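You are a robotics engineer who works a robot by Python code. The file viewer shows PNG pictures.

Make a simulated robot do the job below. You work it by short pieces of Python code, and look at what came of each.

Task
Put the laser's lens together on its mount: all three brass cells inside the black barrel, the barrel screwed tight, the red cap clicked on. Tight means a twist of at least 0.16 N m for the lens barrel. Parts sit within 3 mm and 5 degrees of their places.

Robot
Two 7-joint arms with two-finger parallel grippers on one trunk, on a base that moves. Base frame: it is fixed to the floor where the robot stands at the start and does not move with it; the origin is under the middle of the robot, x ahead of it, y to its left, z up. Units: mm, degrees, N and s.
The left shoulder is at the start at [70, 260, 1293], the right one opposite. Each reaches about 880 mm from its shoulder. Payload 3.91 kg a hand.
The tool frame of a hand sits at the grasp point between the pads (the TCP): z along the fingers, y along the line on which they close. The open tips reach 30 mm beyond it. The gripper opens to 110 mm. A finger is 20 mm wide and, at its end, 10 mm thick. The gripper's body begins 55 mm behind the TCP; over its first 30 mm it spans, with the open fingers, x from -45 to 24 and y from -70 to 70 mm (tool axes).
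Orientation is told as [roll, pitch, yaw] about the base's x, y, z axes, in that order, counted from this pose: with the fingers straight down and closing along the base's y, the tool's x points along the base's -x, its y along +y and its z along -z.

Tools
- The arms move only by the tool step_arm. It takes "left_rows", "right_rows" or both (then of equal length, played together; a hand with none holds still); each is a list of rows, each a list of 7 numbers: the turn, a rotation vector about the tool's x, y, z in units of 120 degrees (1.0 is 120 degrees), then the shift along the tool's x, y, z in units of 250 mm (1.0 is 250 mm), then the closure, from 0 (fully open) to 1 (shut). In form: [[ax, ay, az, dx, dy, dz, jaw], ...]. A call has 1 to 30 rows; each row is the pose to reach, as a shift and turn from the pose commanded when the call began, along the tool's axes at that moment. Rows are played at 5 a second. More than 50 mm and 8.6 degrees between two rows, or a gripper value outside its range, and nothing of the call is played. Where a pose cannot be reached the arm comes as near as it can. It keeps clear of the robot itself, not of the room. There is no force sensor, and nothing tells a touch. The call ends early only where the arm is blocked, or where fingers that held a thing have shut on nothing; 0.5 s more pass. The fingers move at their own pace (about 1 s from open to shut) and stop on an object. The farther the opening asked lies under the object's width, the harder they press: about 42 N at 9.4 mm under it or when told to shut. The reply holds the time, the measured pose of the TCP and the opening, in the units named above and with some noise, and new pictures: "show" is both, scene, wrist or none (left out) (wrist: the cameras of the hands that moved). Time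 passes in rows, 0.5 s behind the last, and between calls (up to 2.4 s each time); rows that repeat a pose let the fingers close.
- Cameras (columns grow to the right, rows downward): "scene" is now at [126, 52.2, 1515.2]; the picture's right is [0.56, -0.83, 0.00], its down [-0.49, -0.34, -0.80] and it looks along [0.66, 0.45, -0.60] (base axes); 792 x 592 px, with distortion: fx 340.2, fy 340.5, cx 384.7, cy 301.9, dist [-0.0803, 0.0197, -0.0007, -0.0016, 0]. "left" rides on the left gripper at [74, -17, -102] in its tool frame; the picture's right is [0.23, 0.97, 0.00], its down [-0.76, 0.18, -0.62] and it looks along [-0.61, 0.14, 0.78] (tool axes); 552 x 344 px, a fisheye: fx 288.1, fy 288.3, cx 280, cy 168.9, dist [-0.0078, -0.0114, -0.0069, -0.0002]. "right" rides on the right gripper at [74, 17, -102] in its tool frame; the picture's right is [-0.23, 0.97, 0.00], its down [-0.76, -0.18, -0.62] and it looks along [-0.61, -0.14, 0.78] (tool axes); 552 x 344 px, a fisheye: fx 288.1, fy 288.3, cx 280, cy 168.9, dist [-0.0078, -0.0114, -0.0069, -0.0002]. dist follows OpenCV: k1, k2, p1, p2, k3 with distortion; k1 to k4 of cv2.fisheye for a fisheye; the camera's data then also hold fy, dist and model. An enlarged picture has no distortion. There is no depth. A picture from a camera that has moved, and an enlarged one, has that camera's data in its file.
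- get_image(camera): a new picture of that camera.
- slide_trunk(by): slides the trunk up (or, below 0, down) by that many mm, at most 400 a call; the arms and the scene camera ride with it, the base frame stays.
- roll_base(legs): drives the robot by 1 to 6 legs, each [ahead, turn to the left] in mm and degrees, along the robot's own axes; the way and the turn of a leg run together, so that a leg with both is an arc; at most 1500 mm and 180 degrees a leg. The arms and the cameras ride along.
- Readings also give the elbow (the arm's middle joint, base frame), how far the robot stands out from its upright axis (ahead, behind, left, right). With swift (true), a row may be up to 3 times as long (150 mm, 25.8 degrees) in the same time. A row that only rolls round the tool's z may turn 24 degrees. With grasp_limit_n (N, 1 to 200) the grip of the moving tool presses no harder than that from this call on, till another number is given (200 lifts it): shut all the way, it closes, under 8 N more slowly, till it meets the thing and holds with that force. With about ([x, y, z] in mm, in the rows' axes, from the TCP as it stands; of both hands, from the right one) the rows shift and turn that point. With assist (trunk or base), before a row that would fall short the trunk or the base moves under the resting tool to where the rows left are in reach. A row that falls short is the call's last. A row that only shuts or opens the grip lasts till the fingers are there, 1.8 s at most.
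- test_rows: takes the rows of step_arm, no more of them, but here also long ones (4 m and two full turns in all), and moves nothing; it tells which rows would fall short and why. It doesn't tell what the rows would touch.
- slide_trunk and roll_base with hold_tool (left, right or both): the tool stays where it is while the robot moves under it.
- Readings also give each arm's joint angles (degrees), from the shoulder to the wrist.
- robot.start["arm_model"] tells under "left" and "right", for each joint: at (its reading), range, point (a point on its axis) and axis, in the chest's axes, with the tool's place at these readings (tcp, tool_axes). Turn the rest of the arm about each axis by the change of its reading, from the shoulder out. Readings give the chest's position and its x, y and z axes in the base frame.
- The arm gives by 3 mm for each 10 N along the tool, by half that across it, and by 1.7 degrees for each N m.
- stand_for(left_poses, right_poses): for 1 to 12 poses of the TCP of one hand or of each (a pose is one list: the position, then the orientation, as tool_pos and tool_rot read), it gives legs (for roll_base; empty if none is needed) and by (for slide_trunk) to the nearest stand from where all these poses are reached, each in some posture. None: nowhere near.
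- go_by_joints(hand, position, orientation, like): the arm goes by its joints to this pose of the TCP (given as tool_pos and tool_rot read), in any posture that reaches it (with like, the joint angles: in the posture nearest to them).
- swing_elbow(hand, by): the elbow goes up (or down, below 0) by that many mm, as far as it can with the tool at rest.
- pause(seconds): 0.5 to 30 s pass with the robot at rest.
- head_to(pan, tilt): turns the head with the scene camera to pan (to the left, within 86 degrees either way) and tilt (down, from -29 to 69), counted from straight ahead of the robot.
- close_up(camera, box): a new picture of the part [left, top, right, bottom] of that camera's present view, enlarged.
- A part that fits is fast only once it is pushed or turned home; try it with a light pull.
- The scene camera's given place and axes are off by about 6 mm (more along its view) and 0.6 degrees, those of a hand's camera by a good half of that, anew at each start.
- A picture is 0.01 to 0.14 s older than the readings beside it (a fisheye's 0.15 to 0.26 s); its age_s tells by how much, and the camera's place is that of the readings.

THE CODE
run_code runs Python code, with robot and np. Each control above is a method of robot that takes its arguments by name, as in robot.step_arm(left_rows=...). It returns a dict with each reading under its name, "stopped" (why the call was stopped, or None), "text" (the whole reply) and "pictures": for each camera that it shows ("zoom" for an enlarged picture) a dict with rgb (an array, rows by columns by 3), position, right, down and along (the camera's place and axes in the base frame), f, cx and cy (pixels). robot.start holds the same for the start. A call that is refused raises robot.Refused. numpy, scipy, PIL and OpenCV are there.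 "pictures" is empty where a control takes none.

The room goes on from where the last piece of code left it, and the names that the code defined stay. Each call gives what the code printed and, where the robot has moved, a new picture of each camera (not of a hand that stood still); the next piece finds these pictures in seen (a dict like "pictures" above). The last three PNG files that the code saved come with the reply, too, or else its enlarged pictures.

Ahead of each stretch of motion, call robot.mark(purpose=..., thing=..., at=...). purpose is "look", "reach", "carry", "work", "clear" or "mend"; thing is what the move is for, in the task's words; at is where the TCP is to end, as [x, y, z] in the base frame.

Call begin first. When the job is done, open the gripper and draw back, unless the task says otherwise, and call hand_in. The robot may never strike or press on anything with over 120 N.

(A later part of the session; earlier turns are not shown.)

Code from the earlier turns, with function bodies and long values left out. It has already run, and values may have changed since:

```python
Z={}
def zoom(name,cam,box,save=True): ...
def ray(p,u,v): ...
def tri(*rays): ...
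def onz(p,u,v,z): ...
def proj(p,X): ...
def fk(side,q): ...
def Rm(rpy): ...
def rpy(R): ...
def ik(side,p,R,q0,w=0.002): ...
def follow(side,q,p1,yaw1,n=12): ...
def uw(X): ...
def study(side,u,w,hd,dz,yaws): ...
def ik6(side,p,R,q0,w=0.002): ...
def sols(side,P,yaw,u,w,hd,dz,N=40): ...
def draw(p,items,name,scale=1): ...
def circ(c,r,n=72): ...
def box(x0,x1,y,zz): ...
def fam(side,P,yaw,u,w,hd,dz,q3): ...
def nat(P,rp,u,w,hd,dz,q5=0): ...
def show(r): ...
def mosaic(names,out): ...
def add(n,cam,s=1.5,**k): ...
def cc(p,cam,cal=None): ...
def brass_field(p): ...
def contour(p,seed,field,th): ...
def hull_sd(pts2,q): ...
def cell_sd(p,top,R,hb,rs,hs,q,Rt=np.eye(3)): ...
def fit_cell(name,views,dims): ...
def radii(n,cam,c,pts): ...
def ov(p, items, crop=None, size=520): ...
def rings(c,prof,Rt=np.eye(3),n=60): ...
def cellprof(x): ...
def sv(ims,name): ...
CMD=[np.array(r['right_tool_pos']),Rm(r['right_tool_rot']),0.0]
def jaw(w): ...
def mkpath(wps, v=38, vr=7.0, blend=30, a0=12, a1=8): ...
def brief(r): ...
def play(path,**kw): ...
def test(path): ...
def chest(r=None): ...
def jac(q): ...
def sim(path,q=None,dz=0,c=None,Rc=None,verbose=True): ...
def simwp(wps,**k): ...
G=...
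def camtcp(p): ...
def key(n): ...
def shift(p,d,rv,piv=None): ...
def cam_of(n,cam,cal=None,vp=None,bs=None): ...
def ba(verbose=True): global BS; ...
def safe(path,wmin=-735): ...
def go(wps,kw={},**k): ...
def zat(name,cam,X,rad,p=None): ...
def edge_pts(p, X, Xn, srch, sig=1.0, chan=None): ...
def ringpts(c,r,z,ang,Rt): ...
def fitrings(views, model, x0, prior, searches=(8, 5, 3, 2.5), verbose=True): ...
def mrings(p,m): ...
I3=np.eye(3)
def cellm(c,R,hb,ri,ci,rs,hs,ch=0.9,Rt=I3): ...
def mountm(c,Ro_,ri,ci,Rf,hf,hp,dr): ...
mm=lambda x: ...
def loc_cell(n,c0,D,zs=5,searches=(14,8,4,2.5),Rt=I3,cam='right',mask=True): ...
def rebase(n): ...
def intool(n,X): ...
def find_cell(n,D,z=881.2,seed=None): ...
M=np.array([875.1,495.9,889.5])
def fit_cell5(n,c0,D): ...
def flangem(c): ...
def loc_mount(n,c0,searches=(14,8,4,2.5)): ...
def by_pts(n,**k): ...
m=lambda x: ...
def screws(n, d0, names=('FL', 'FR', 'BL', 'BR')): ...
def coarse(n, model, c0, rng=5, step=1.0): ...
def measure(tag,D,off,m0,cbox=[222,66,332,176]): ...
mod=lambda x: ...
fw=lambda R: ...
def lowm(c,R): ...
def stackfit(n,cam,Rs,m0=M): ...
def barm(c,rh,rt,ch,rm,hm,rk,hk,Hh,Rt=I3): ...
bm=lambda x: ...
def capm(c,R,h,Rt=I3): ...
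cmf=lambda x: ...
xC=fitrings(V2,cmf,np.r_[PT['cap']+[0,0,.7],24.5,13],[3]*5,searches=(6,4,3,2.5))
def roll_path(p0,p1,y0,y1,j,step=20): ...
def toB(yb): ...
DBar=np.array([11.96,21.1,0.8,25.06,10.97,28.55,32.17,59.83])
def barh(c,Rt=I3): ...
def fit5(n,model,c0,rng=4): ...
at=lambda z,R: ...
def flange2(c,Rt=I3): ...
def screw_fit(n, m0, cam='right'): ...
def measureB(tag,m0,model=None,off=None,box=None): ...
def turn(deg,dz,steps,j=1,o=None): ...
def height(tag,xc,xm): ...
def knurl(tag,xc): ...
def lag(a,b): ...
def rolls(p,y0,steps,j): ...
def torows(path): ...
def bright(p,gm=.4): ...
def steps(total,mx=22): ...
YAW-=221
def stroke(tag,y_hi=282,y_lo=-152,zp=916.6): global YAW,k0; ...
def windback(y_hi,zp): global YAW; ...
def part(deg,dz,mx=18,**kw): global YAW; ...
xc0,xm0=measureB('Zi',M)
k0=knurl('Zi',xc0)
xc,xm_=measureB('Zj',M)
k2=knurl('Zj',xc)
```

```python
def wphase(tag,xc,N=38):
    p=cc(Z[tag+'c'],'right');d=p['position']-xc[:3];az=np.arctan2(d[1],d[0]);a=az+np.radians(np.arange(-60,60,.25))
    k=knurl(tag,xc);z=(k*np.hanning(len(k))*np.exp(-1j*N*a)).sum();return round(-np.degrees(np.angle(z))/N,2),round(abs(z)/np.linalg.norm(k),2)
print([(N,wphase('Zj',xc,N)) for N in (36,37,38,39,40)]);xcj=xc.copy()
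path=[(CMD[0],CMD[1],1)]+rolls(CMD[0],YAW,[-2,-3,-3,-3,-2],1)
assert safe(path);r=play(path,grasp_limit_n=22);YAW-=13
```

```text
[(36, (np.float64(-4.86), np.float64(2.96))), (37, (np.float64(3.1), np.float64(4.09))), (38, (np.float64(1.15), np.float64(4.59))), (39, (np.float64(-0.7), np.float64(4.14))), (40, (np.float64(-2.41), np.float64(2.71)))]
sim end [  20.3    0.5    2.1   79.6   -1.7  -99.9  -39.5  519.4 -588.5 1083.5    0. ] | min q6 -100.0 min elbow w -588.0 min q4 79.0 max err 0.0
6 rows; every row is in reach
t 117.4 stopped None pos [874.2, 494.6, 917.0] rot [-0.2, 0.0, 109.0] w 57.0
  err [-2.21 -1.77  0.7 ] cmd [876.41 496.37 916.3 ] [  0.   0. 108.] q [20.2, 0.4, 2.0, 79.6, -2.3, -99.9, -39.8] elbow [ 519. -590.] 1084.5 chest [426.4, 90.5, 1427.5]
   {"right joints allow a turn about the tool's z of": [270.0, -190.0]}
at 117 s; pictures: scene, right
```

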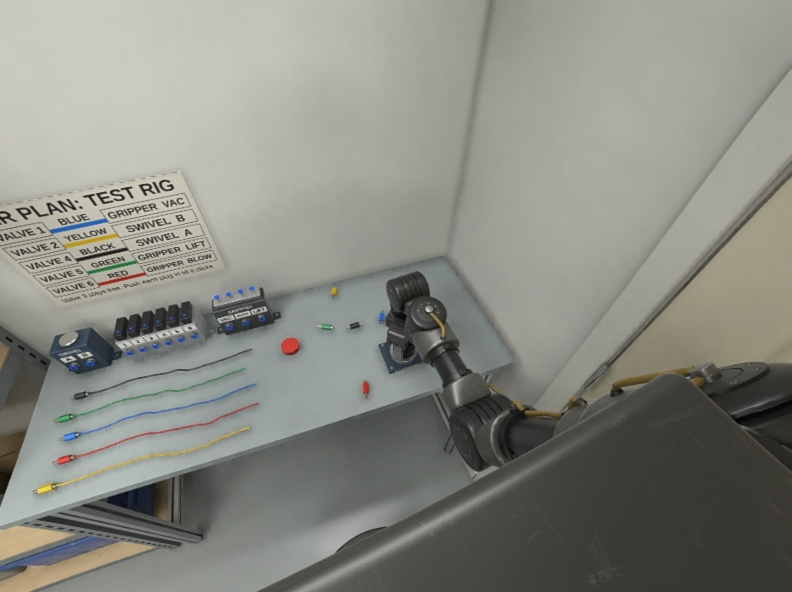

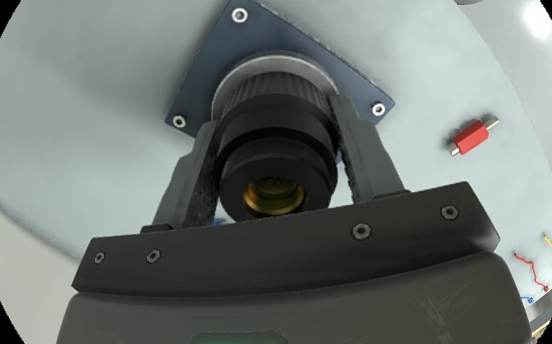

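```python
xc,xm_=measureB('Zk',M);h=height('Zk',xc,xm_);k3=knurl('Zk',xc);print('knurl lag',lag(k2,k3))
print([(N,wphase('Zj',xcj,N),wphase('Zk',xc,N)) for N in (37,38,39)])
zat('Zk_cap','scene',xC[:3]-[0,0,5],60);p=cc(Z['Zk_cap'],'scene');sv([ov(p,mrings(p,capm(xC[:3],*xC[3:])))],'m2')
```

```text
tcp [875.64 496.08 915.  ] [ -0.11   0.11 109.06]
fit [875.27 496.88 941.42  -0.19  -0.1 ] res [(0, 44, 0.59), (1, 40, 1.35), (2, 51, 0.33), (3, 36, 0.22), (4, 34, 0.29)]
fit [875.33 496.51 889.54] res [(0, 42, 0.21), (1, 31, 0.2)]
top - mount [-0.05  0.37 51.87] tilt [-0.19 -0.1 ] in tool [ -0.83   0.04 -26.42]
fit [875.32 496.7  888.81  52.79] res [(0, 42, 0.27), (1, 31, 0.25), (2, 50, 0.26), (3, 36, 0.01), (4, 34, 0.12)]
knurl lag (np.float64(-1.25), np.float64(0.98))
[(37, (np.float64(3.1), np.float64(4.09)), (np.float64(2.02), np.float64(4.22))), (38, (np.float64(1.15), np.float64(4.59)), (np.float64(-0.24), np.float64(4.71))), (39, (np.float64(-0.7), np.float64(4.14)), (np.float64(-2.39), np.float64(4.26)))]
at 117 s; pictures: m1.png, m2.png
```

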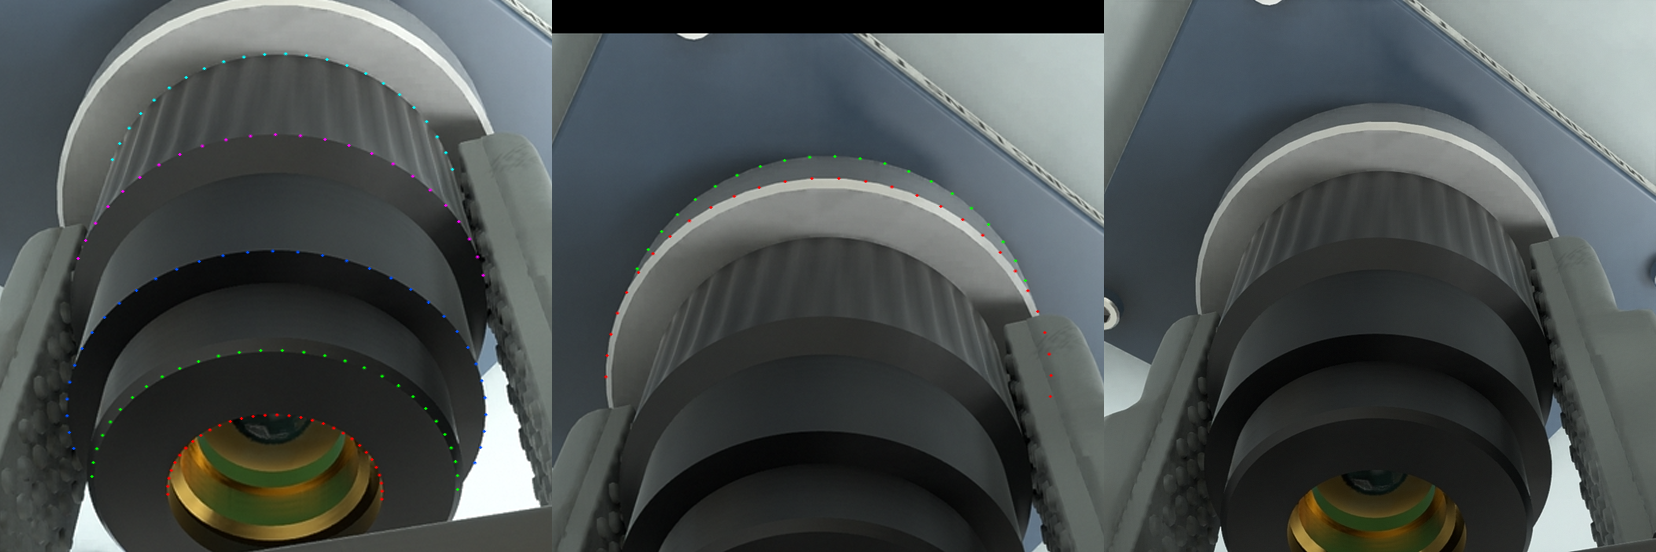

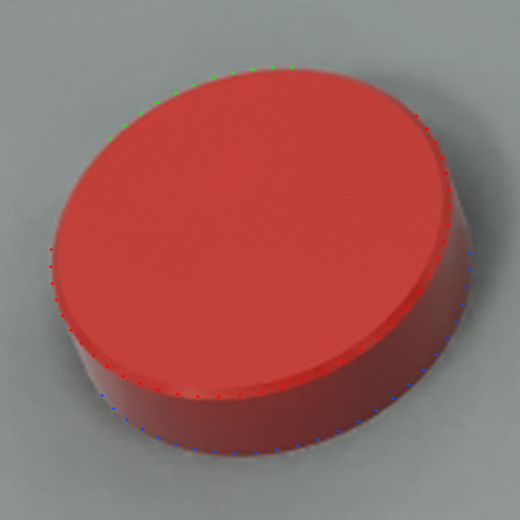

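```python
cc_=np.array([676.0,725.0,873.6])
f0=np.array([np.cos(np.radians(108)),np.sin(np.radians(108)),0])
save=list(CMD);CMD[2]=jaw(80)
def toC(tilt,yaw):
    Rc_=Rm([0,-tilt,yaw]);Gc=G(cc_,cc_[2]-2.0,Rc_)+3*fw(Rc_)
    return Rc_,Gc,mkpath([(CMD[0]+f0*36+[0,0,52],Rm([0,-9,108]),jaw(80)),(Gc+[14,-28,56],Rc_,jaw(74)),(Gc+[0,-10,26],Rc_,jaw(74))],blend=[22,16])
for tilt in (27,30,33):
    Rc_,Gc,path=toC(tilt,95);print(tilt,safe(path+[(Gc,Rc_,.4)]))
Rc_,Gc,path=toC(30,95)
# clearance of the finger corners from the barrel
for p_,R_,j in path[:7]:
    w=110*(1-j)/2;pts=np.array([p_+R_@[x,y,z] for x in(-10,0,10) for y in(-w,w) for z in (30,15,0)]);low=pts[pts[:,2]<946]
    print(p_.round(),None if not len(low) else np.linalg.norm(low[:,:2]-M[:2],axis=1).min().round(1))
CMD[:]=save
```

```text
sim end [  39.1  -18.4   -6.    34.3    7.4  -48.9  -18.7  597.5 -454.5 1169.1    0. ] | min q6 -101.0 min elbow w -585.0 min q4 34.0 max err 0.1
14 rows; every row is in reach
27 True
sim end [  36.3  -18.5   -4.8   38.3    7.2  -47.3  -20.7  584.9 -455.6 1157.5    0. ] | min q6 -101.0 min elbow w -585.0 min q4 38.0 max err 0.1
14 rows; every row is in reach
30 True
sim end [  34.   -18.8   -3.1   41.4    6.7  -45.1  -22.7  573.6 -455.7 1148.3    0. ] | min q6 -101.0 min elbow w -585.0 min q4 41.0 max err 0.1
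14 rows; every row is in reach
33 True
[875. 500. 922.] 38.8
[872. 510. 937.] 38.9
[865. 527. 960.] 46.8
[844. 550. 966.] 62.3
[816. 575. 963.] 88.9
[789. 599. 960.] 116.7
[762. 624. 957.] 150.7
at 117 s; pictures: scene
```

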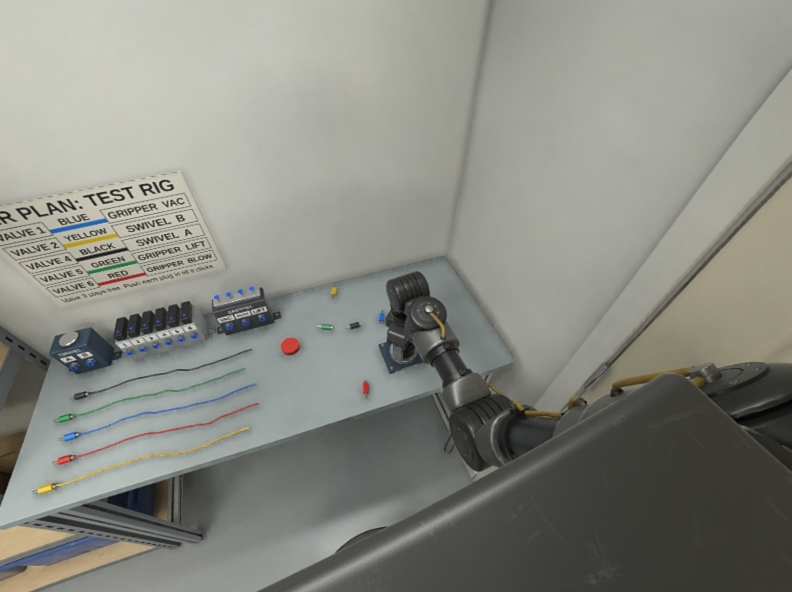

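```python
robot.mark(purpose='clear',thing='black barrel',at=[float(a) for a in CMD[0]])
r=play([(CMD[0],CMD[1],jaw(80))])
Rc_,Gc,path=toC(27,95)
robot.mark(purpose='reach',thing='red cap',at=[float(a) for a in Gc])
assert safe(path);r=play(path)
```

```text
t 118.1 stopped None pos [876.1, 494.9, 915.8] rot [-0.1, 0.0, 108.0] w 79.6
  err [-0.31 -1.47 -0.5 ] cmd [876.41 496.37 916.3 ] [  0.   0. 108.] q [20.2, 0.5, 1.9, 79.7, -1.9, -99.9, -39.2] elbow [ 517. -588.] 1082.9 chest [426.8, 90.2, 1428.3]
   {"right joints allow a turn about the tool's z of": [270.0, -190.0]}
sim end [  34.2  -18.3   -8.3   47.8    9.5  -57.7  -20.5  574.3 -456.9 1149.3    0.1] | min q6 -101.0 min elbow w -586.0 min q4 48.0 max err 0.1
13 rows; every row is in reach
t 121.8 stopped None pos [676.3, 705.4, 919.6] rot [0.2, -26.9, 94.8] w 73.6
  err [-0.43 -1.28 -0.28] cmd [676.73 706.68 919.88] [ -0. -27.  95.] q [35.7, -11.5, -20.0, 48.0, -7.5, -58.0, 4.8] elbow [ 590. -492.] 1145.2 chest [426.5, 90.4, 1428.2]
   {"right joints allow a turn about the tool's z of": [10.0, -310.0]}
at 122 s; pictures: scene, right
```

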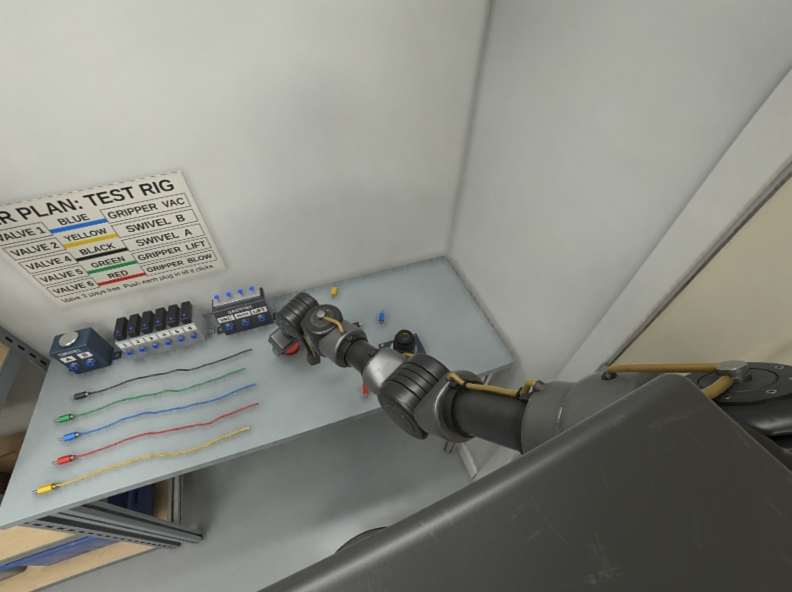

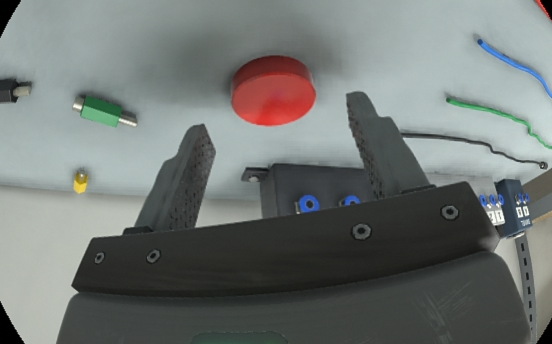

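```python
zat('Ca','right',cc_-[0,0,6],36);zat('Ca_s','scene',M+[0,0,20],58)
capmod=lambda c,Rt=I3:capm(c,24.5,14.0,Rt)
x,im=fit5('Ca',capmod,np.r_[cc_,0,0],5);print(camtcp(Z['Ca']),CMD[0]);c1=x[:3]
p=cc(Z['Ca_s'],'scene');m=lambda x:flangem(x[:3])+barm(x[:3]+[0,0,x[3]],*DBar)
c0=coarse('Ca_s',lambda c:m(np.r_[c,52.5]),M,5,.5);xs_=fitrings([p],m,np.r_[c0,52.5],[3,3,3,3],searches=(4,2.5))
sv([im,ov(p,mrings(p,m(xs_)),size=552)],'m1')
```

```text
fit [675.22 723.4  873.81  -0.02   0.12] res [(0, 56, 0.02), (1, 16, 0.04), (2, 39, 0.02)]
(array([676.11, 704.49, 918.28]), array([  0.01, -26.98,  95.06])) [676.73 706.68 919.88]
fit [870.71 492.23 883.51  51.52] res [(0, 22, 1.55), (1, 17, 1.35), (2, 57, 0.98), (3, 16, 1.35), (5, 22, 0.79), (6, 34, 1.16), (7, 29, 0.85)]
at 122 s; pictures: m1.png
```

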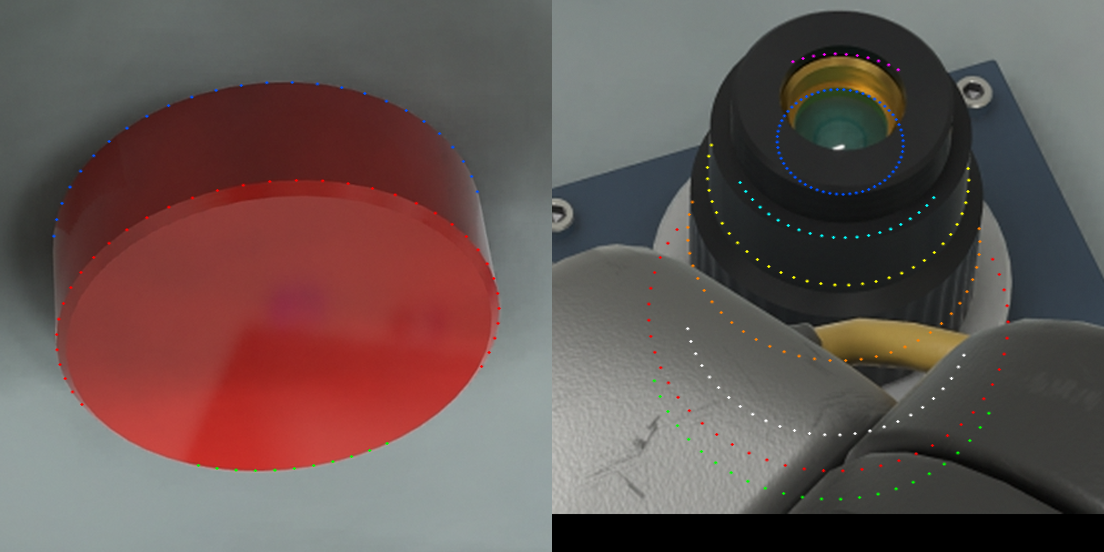

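```python
cc_=c1+0.6*(CMD[0]-camtcp(Z['Ca'])[0])
Gc=G(cc_,cc_[2]-2.2,Rc_)+3*fw(Rc_)
robot.mark(purpose='reach',thing='red cap',at=[float(a) for a in Gc])
path=mkpath([(Gc,Rc_,jaw(66))],v=18)+[(Gc,Rc_,1.0)]
assert safe(path);r=play(path,grasp_limit_n=35)
KB=[212,62,342,175]
zoom('Cb','right',KB,save=False)
xc,im=fit5('Cb',capmod,np.r_[c1,0,0],5)
offC=intool('Cb',xc[:3]);print(offC,camtcp(Z['Cb']),'lowest finger corner under cap top',(Rc_@(np.array([10,0,30])-offC))[2])
sv([im,Z['Cb']['rgb']],'m1')
```

```text
sim end [  40.2  -13.   -19.9   34.6   -6.4  -49.2    3.9  608.7 -480.9 1167.2    0.1] | min q6 -57.0 min elbow w -491.0 min q4 35.0 max err 0.1
5 rows; every row is in reach
t 124.2 stopped None pos [675.3, 713.5, 894.1] rot [0.0, -27.0, 94.9] w 47.5
  err [-1.02 -2.9  -0.75] cmd [676.32 716.4  894.85] [ -0. -27.  95.] q [39.8, -13.0, -20.0, 35.3, -6.2, -49.6, 4.0] elbow [ 607. -482.] 1163.7 chest [426.6, 90.4, 1428.1]
   {"right joints allow a turn about the tool's z of": [10.0, -310.0]}
fit [675.09 724.4  873.5   -0.15   0.19] res [(0, 56, 0.25), (1, 16, 0.27), (2, 39, 0.09)]
[ 0.6   0.15 21.89] (array([676.06, 715.08, 893.3 ]), array([  0.06, -26.9 ,  94.9 ])) lowest finger corner under cap top -11.48997297835228
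at 124 s; pictures: scene, right, m1.png
```

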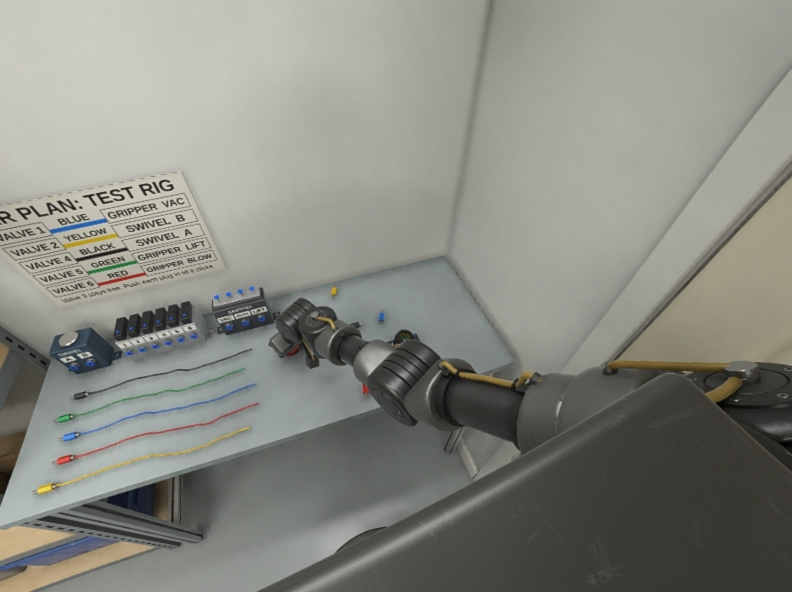

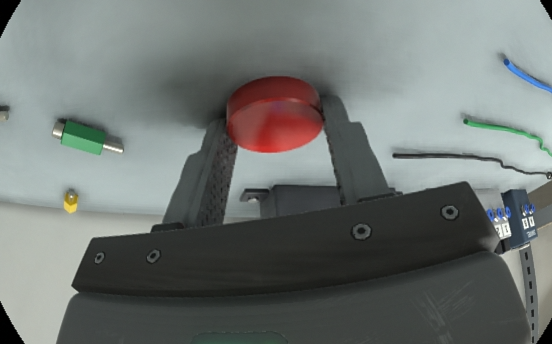

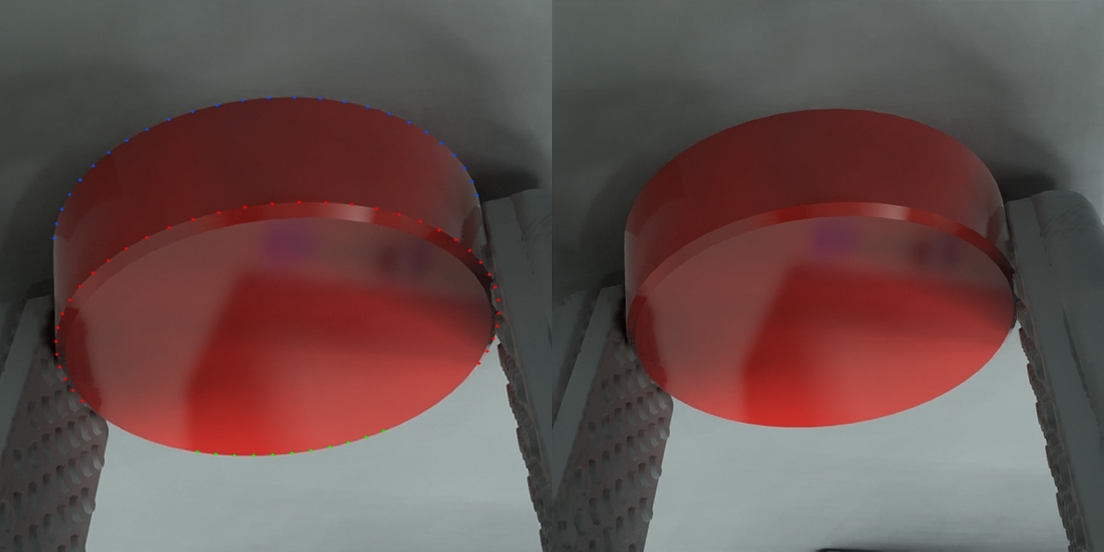

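```python
R4=Rm([0,-27,75]);tgt=np.array([876.2,496.3,960.5])-R4@offC
robot.mark(purpose='carry',thing='red cap',at=[float(a) for a in tgt-[0,0,15]])
r=go([(CMD[0]+[14,-20,92],Rc_,1),(tgt+[0,0,14],R4,1),(tgt,R4,1)],blend=[40,7],a1=7)
```

```text
sim end [   8.7   -6.8   14.8  105.4  -18.   -86.7   -3.6  442.2 -554.1 1060.2    0. ] | min q6 -89.0 min elbow w -556.0 min q4 38.0 max err 0.1
15 rows; every row is in reach
t 127.6 stopped None pos [874.3, 485.3, 980.1] rot [-0.1, -26.7, 75.0] w 47.5
  err [ 0.39 -1.88 -0.18] cmd [873.91 487.18 980.28] [ -0. -27.  75.] q [8.6, -6.5, 14.2, 105.5, -17.1, -87.0, -3.9] elbow [ 444. -555.] 1057.6 chest [426.6, 90.4, 1428.2]
   {"right joints allow a turn about the tool's z of": [260.0, -230.0]}
at 128 s; pictures: scene, right
```

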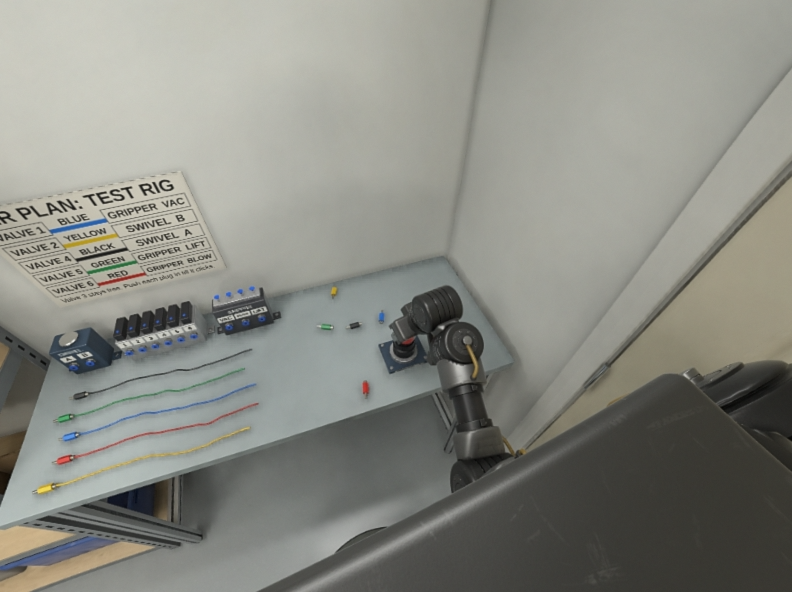

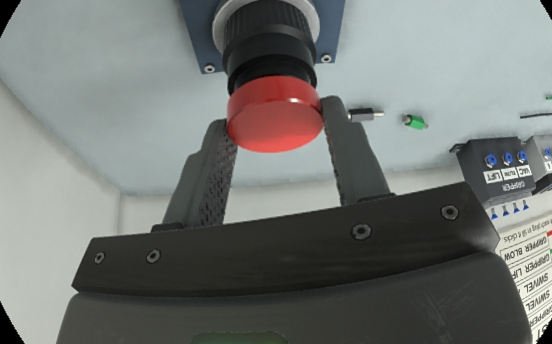

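```python
def lowbar(c,Rt=I3):
    rh,rt,ch,rm,hm,rk,hk,Hh=DBar
    return [(c,I3,rm,-hm,[(-96,96)]),(c,I3,rk,-hk,[(-100,100)]),(c,I3,rk,-Hh,[(-72,72)]),(c-[0,0,52.5],I3,36,-9.3,[(-110,110)])]
def measureC(tag,b0):
    zoom(tag+'c','right',KB,save=False);zoom(tag+'m','right',[200,0,340,120],save=False);zat(tag+'s','scene',M+[0,0,28],55)
    tp,tr=camtcp(Z[tag+'c']);print('tcp',tp,tr)
    xc,im1=fit5(tag+'c',capmod,np.r_[tp+Rm(tr)@offC,0,0],4)
    p=cc(Z[tag+'m'],'right');xb_=fitrings([p],lowbar,coarse(tag+'m',lowbar,b0,5,.5),[5,5,5],searches=(4,2.5))
    print('cap top - barrel top',xc[:3]-xb_,'tilt',xc[3:],'in tool',intool(tag+'c',xc[:3]))
    sv([im1,ov(p,mrings(p,lowbar(xb_)),size=552),Z[tag+'m']['rgb']],'m1');mosaic([tag+'s'],'m2');return xc,xb_
xc,xb_=measureC('Cc',M+[0,0,52.5])
```

```text
tcp [873.17 485.68 978.71] [ -0.24 -26.66  75.18]
fit [875.45 494.7  958.9   -0.32   0.17] res [(0, 48, 0.29), (1, 16, 0.29), (2, 39, 0.24)]
fit [875.05 495.3  940.66] res [(0, 49, 0.02), (1, 43, 0.22), (2, 37, 0.69), (3, 43, 0.27)]
cap top - barrel top [ 0.4  -0.61 18.24] tilt [-0.32  0.17] in tool [ 0.57  0.19 21.87]
at 128 s; pictures: m1.png, m2.png
```

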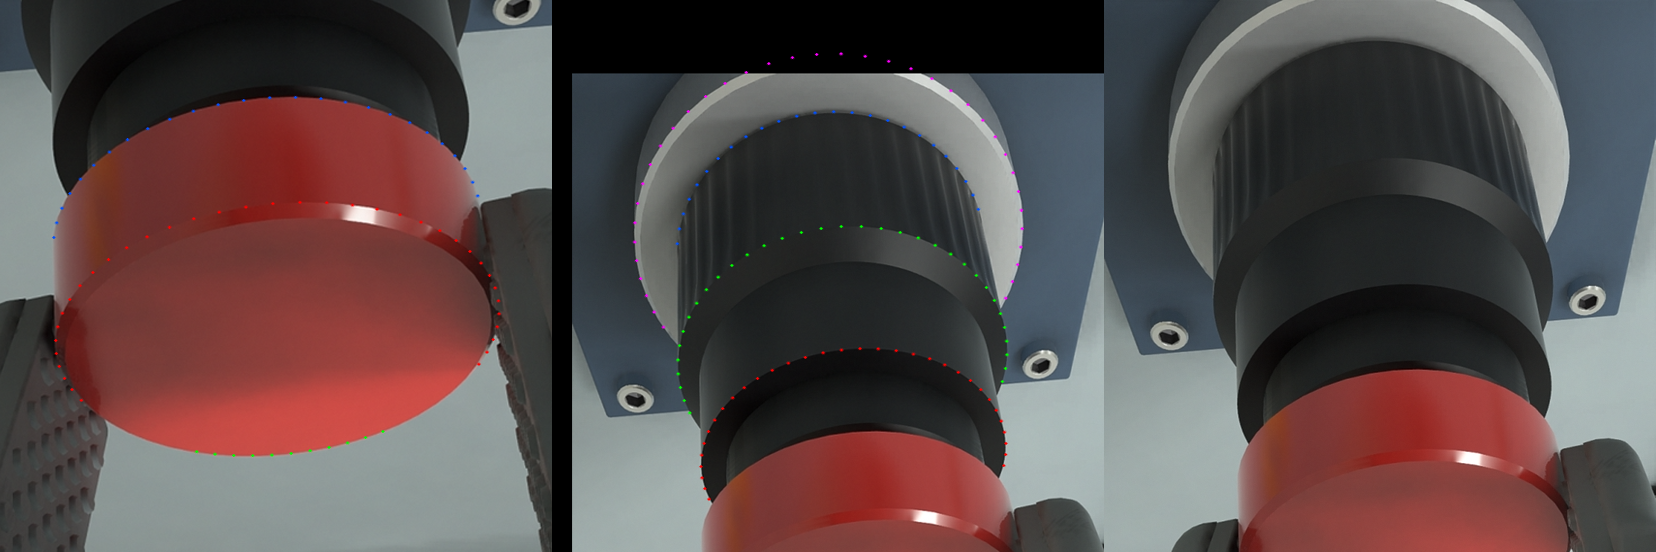

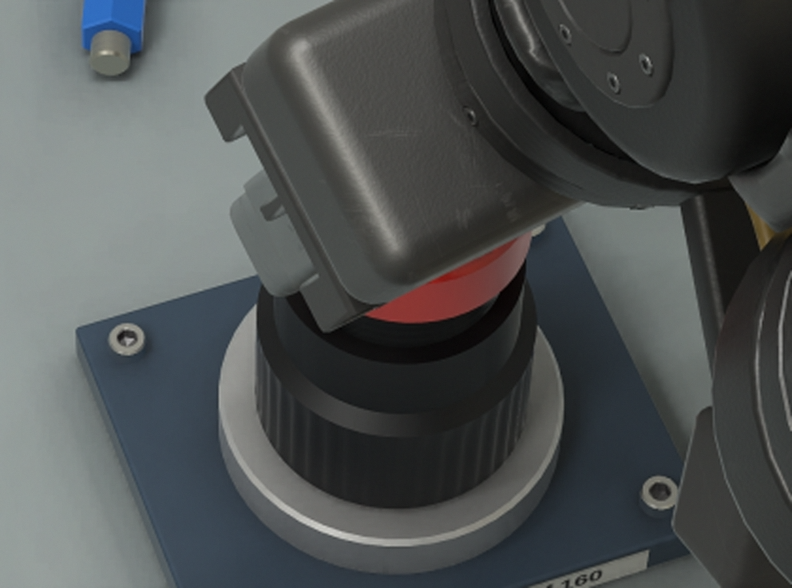

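```python
c=CMD[0].copy();d=np.array([-.35,.4,0]);CAP0=c+d+[0,0,-15.0]
path=[(c+d+[0,0,-z],R4,1) for z in (2,5,8.5,12,15,17)]
assert safe(path);r=play(path)
```

```text
sim end [   7.8   -5.6   13.4  103.   -16.7  -83.5   -3.3  437.  -561.4 1058.4    0. ] | min q6 -86.0 min elbow w -561.0 min q4 103.0 max err 0.0
6 rows; every row is in reach
t 129.1 stopped None pos [873.9, 486.8, 966.9] rot [-0.2, -27.2, 75.1] w 47.5
  err [ 0.34 -0.78  3.62] cmd [873.56 487.58 963.28] [  0. -27.  75.] q [7.8, -5.7, 13.4, 103.5, -16.8, -83.9, -3.3] elbow [ 435. -561.] 1058.8 chest [425.6, 90.4, 1427.5]
   {"right joints allow a turn about the tool's z of": [130.0, -280.0]}
at 129 s; pictures: scene, right
```

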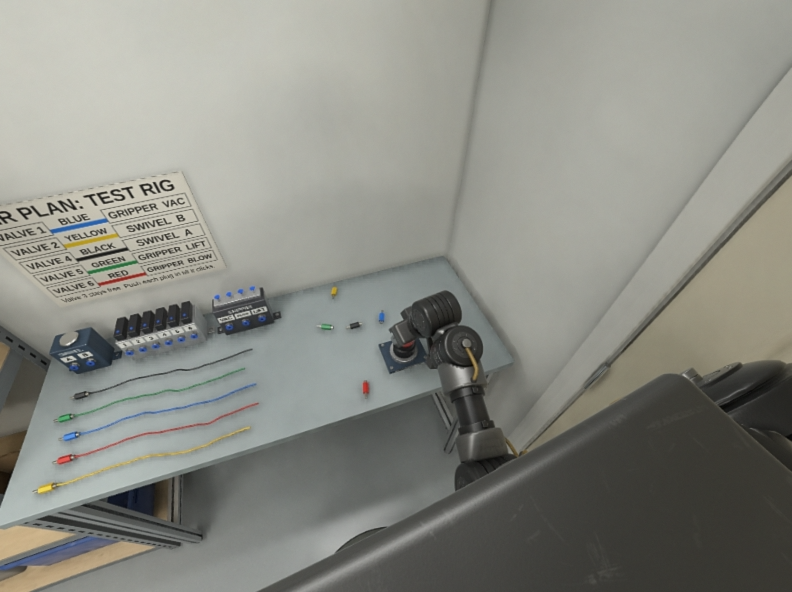

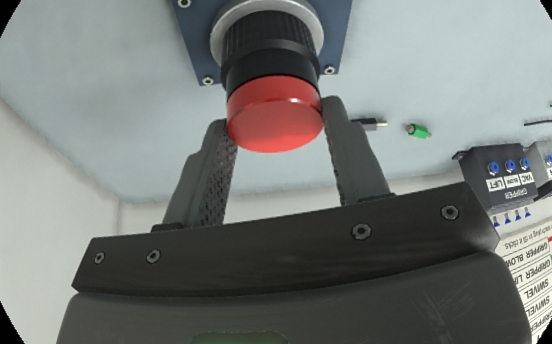

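```python
xc,xb_=measureC('Cd',xb_)
```

```text
tcp [871.8  485.62 965.6 ] [ -0.37 -27.1   75.29]
fit [874.12 494.63 945.99  -0.05  -0.18] res [(0, 50, 0.26), (1, 16, 0.21), (2, 39, 0.16)]
fit [873.97 494.92 941.48] res [(0, 49, 0.48), (1, 45, 0.26), (2, 37, 1.22), (3, 56, 0.74)]
cap top - barrel top [ 0.16 -0.29  4.51] tilt [-0.05 -0.18] in tool [ 0.65  0.18 21.7 ]
at 129 s; pictures: m1.png, m2.png
```

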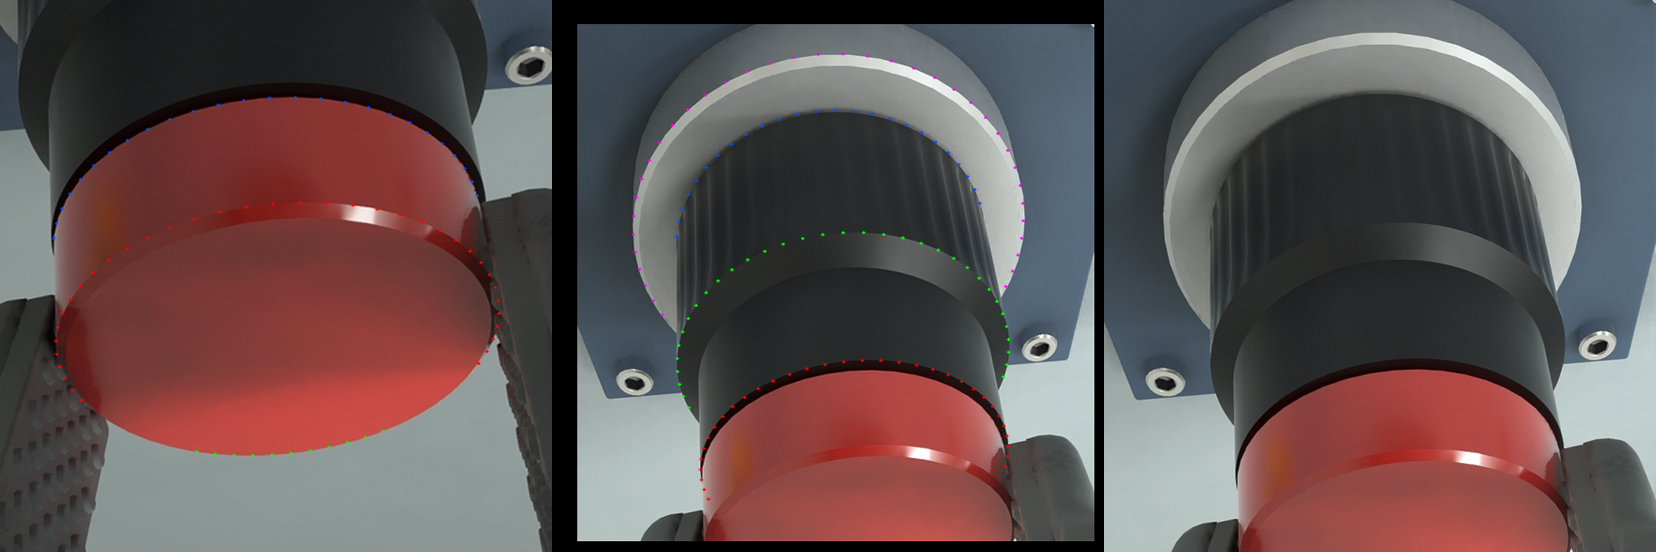

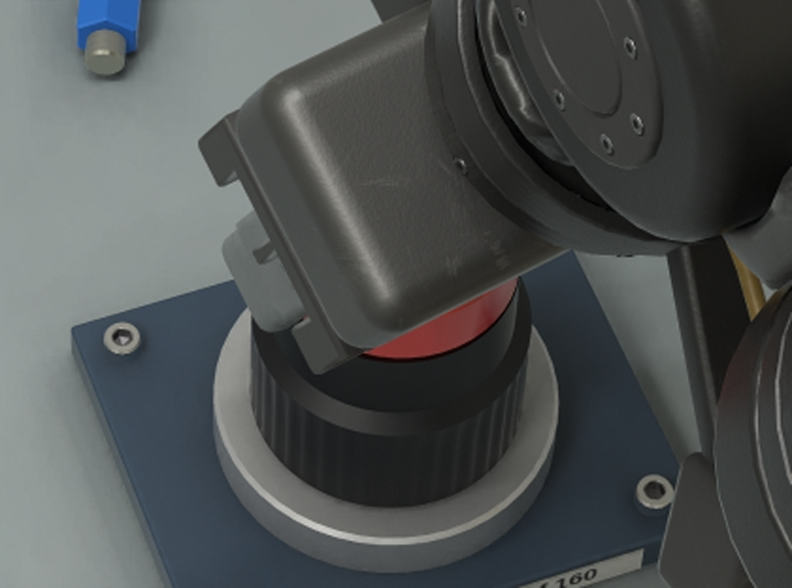

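```python
c=CMD[0].copy()
robot.mark(purpose='work',thing='red cap',at=[float(a) for a in c-[0,0,6]])
path=[(c+[0,0,-z],R4,1) for z in (2,4,6,6)]
assert safe(path);r=play(path)
```

```text
sim end [   7.6   -5.4   13.3  102.1  -16.6  -82.5   -3.2  435.7 -562.5 1057.6    0. ] | min q6 -83.0 min elbow w -562.0 min q4 102.0 max err 0.0
4 rows; every row is in reach
t 130.0 stopped None pos [873.2, 486.6, 964.6] rot [-0.1, -27.2, 75.1] w 47.5
  err [-0.36 -0.98  7.32] cmd [873.56 487.58 957.28] [  0. -27.  75.] q [7.9, -5.6, 13.4, 103.1, -16.8, -83.6, -3.3] elbow [ 435. -561.] 1058.8 chest [425.3, 88.5, 1427.8]
   {"right joints allow a turn about the tool's z of": [110.0, -280.0]}
at 130 s; pictures: scene
```

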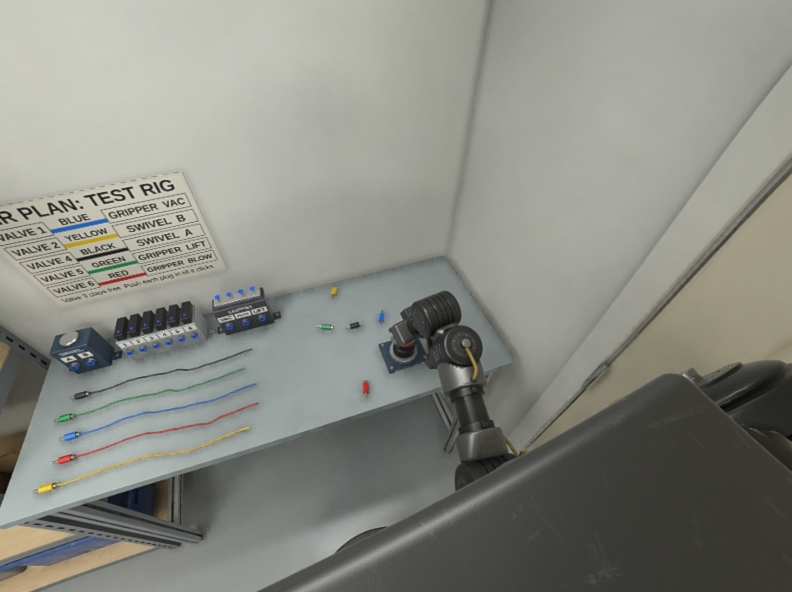

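```python
xc,xb_=measureC('Ce',xb_)
```

```text
tcp [873.34 486.81 964.73] [ -0.21 -27.24  75.24]
fit [875.71 496.12 944.97   0.13   0.06] res [(0, 51, 0.28), (1, 16, 0.18), (2, 39, 0.13)]
fit [875.57 495.91 942.57] res [(0, 49, 0.72), (1, 41, 0.97), (2, 37, 0.48), (3, 56, 0.26)]
cap top - barrel top [0.15 0.2  2.4 ] tilt [0.13 0.06] in tool [ 0.51  0.15 21.96]
at 130 s; pictures: m1.png, m2.png
```

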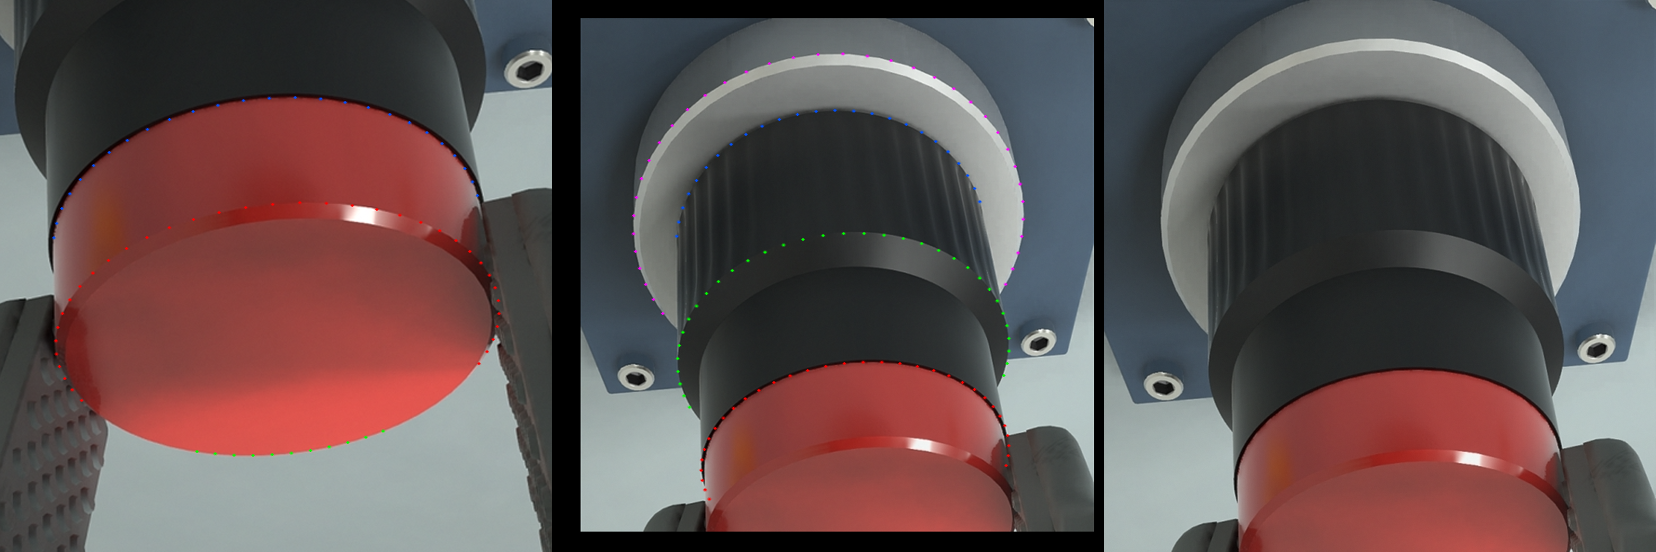

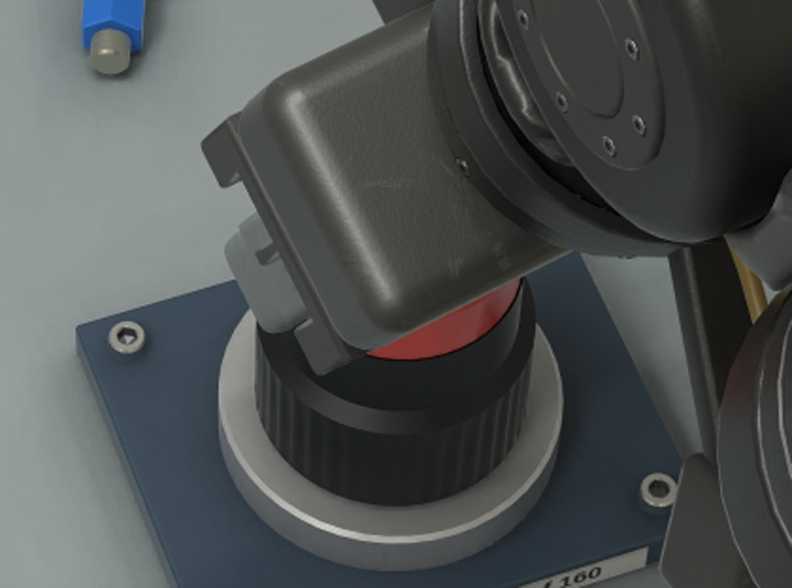

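```python
c=CMD[0].copy()
path=[(c+[0,0,z],R4,1) for z in (4,7.2)]
assert safe(path);r=play(path)
c=CMD[0].copy()
path=[(c+[0,0,z],R4,1) for z in (0,1.2,2.5,3.8,5)]
assert safe(path);r=play(path,grasp_limit_n=3)
```

```text
sim end [   8.1   -5.6   13.5  102.7  -16.8  -83.7   -3.3  437.3 -561.1 1058.9    0. ] | min q6 -84.0 min elbow w -562.0 min q4 102.0 max err 0.0
2 rows; every row is in reach
t 130.6 stopped None pos [873.2, 486.8, 964.7] rot [-0.1, -27.1, 75.0] w 47.5
  err [-0.36 -0.78  0.22] cmd [873.56 487.58 964.48] [  0. -27.  75.] q [7.8, -5.7, 13.3, 103.5, -16.7, -84.1, -3.3] elbow [ 436. -563.] 1059.3 chest [427.1, 89.8, 1428.1]
   {"right joints allow a turn about the tool's z of": [140.0, -280.0]}
sim end [   8.1   -5.9   13.6  103.8  -16.8  -84.7   -3.5  438.7 -559.9 1058.9    0. ] | min q6 -85.0 min elbow w -562.0 min q4 103.0 max err 0.0
5 rows; every row is in reach
t 132.3 stopped None pos [874.1, 486.7, 968.4] rot [0.0, -26.9, 75.2] w 47.6
  err [ 0.54 -0.88 -1.08] cmd [873.56 487.58 969.48] [  0. -27.  75.] q [8.1, -6.2, 14.1, 104.0, -17.0, -85.0, -3.9] elbow [ 438. -559.] 1061.6 chest [427.1, 89.5, 1426.8]
   {"right joints allow a turn about the tool's z of": [170.0, -280.0]}
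at 132 s; pictures: scene, right
```

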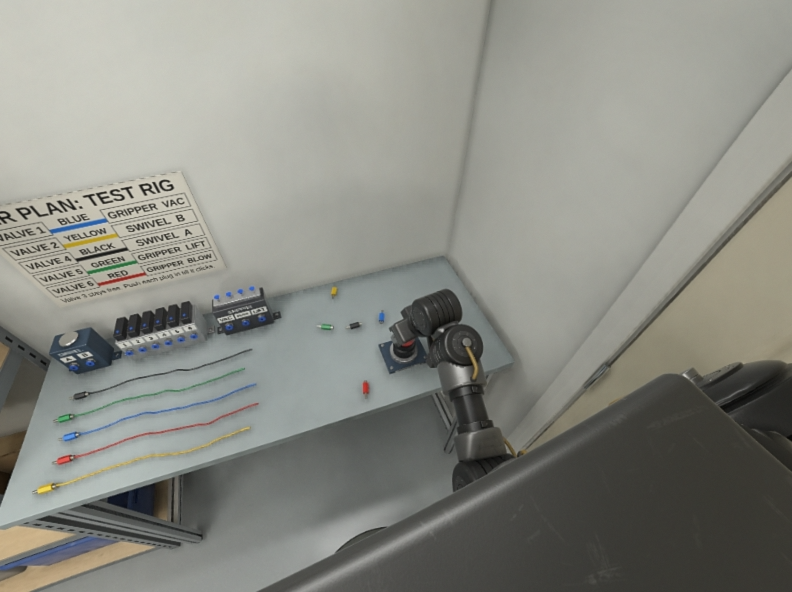

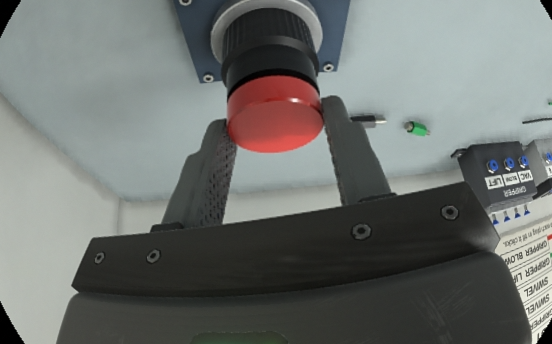

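```python
offC=offC+R4.T@[0,0,-3]
xc,xb_=measureC('Cf',xb_)
```

```text
tcp [872.37 487.14 969.44] [  0.06 -26.82  75.09]
fit [874.54 496.08 949.74   0.1    0.37] res [(0, 51, 0.26), (1, 16, 0.25), (2, 39, 0.17)]
fit [874.21 496.68 942.02] res [(0, 49, 0.52), (1, 42, 0.23), (2, 37, 0.71), (3, 56, 0.46)]
cap top - barrel top [ 0.33 -0.6   7.72] tilt [0.1  0.37] in tool [ 0.68  0.18 21.72]
at 132 s; pictures: m1.png, m2.png
```

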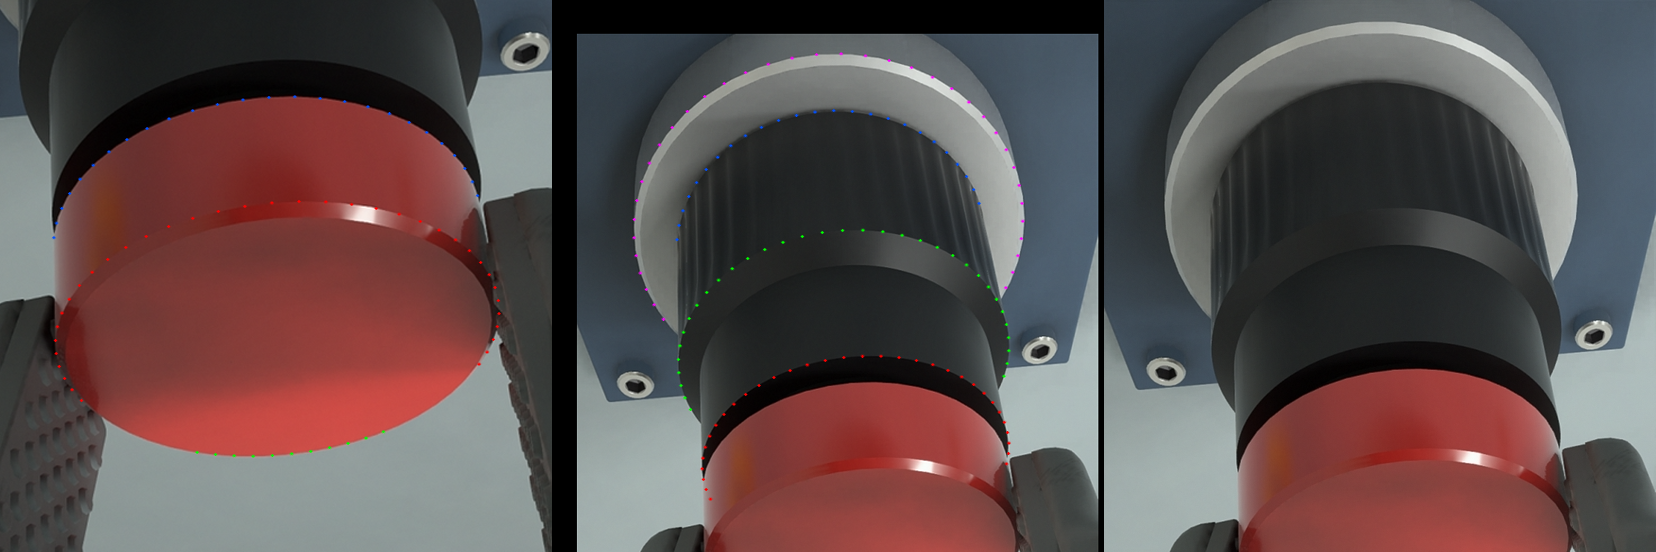

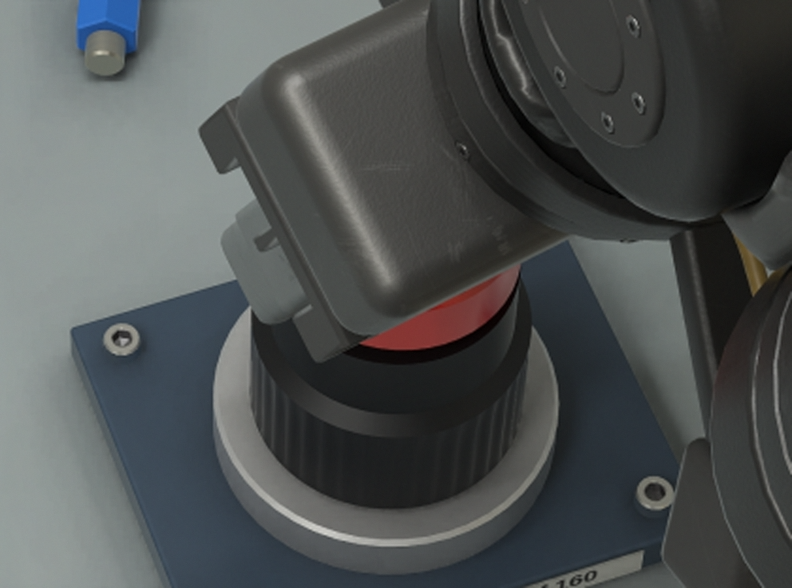

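```python
offC=intool('Cfc',xc[:3]);c=np.r_[CMD[0][:2]+[-.1,.2],0]
robot.mark(purpose='mend',thing='red cap',at=[float(a) for a in c+[0,0,964.5]])
path=[(c+[0,0,z],R4,1) for z in (973,979,983,984,982,978,973,969,965.5,962.5,960,957.5,955.5,955.5)]
assert safe(path);r=play(path,grasp_limit_n=38)
```

```text
sim end [   7.5   -5.1   12.6  101.9  -16.3  -82.3   -2.9  435.3 -565.5 1056.5    0. ] | min q6 -88.0 min elbow w -565.0 min q4 102.0 max err 0.1
14 rows; every row is in reach
t 135.1 stopped None pos [871.6, 487.7, 965.0] rot [-0.2, -27.3, 75.2] w 47.4
  err [-1.86 -0.08  9.5 ] cmd [873.46 487.78 955.5 ] [  0. -27.  75.] q [7.9, -5.6, 13.4, 103.0, -16.7, -83.5, -3.4] elbow [ 437. -565.] 1056.3 chest [425.3, 87.9, 1427.5]
   {"right joints allow a turn about the tool's z of": [100.0, -280.0]}
at 135 s; pictures: scene, right
```

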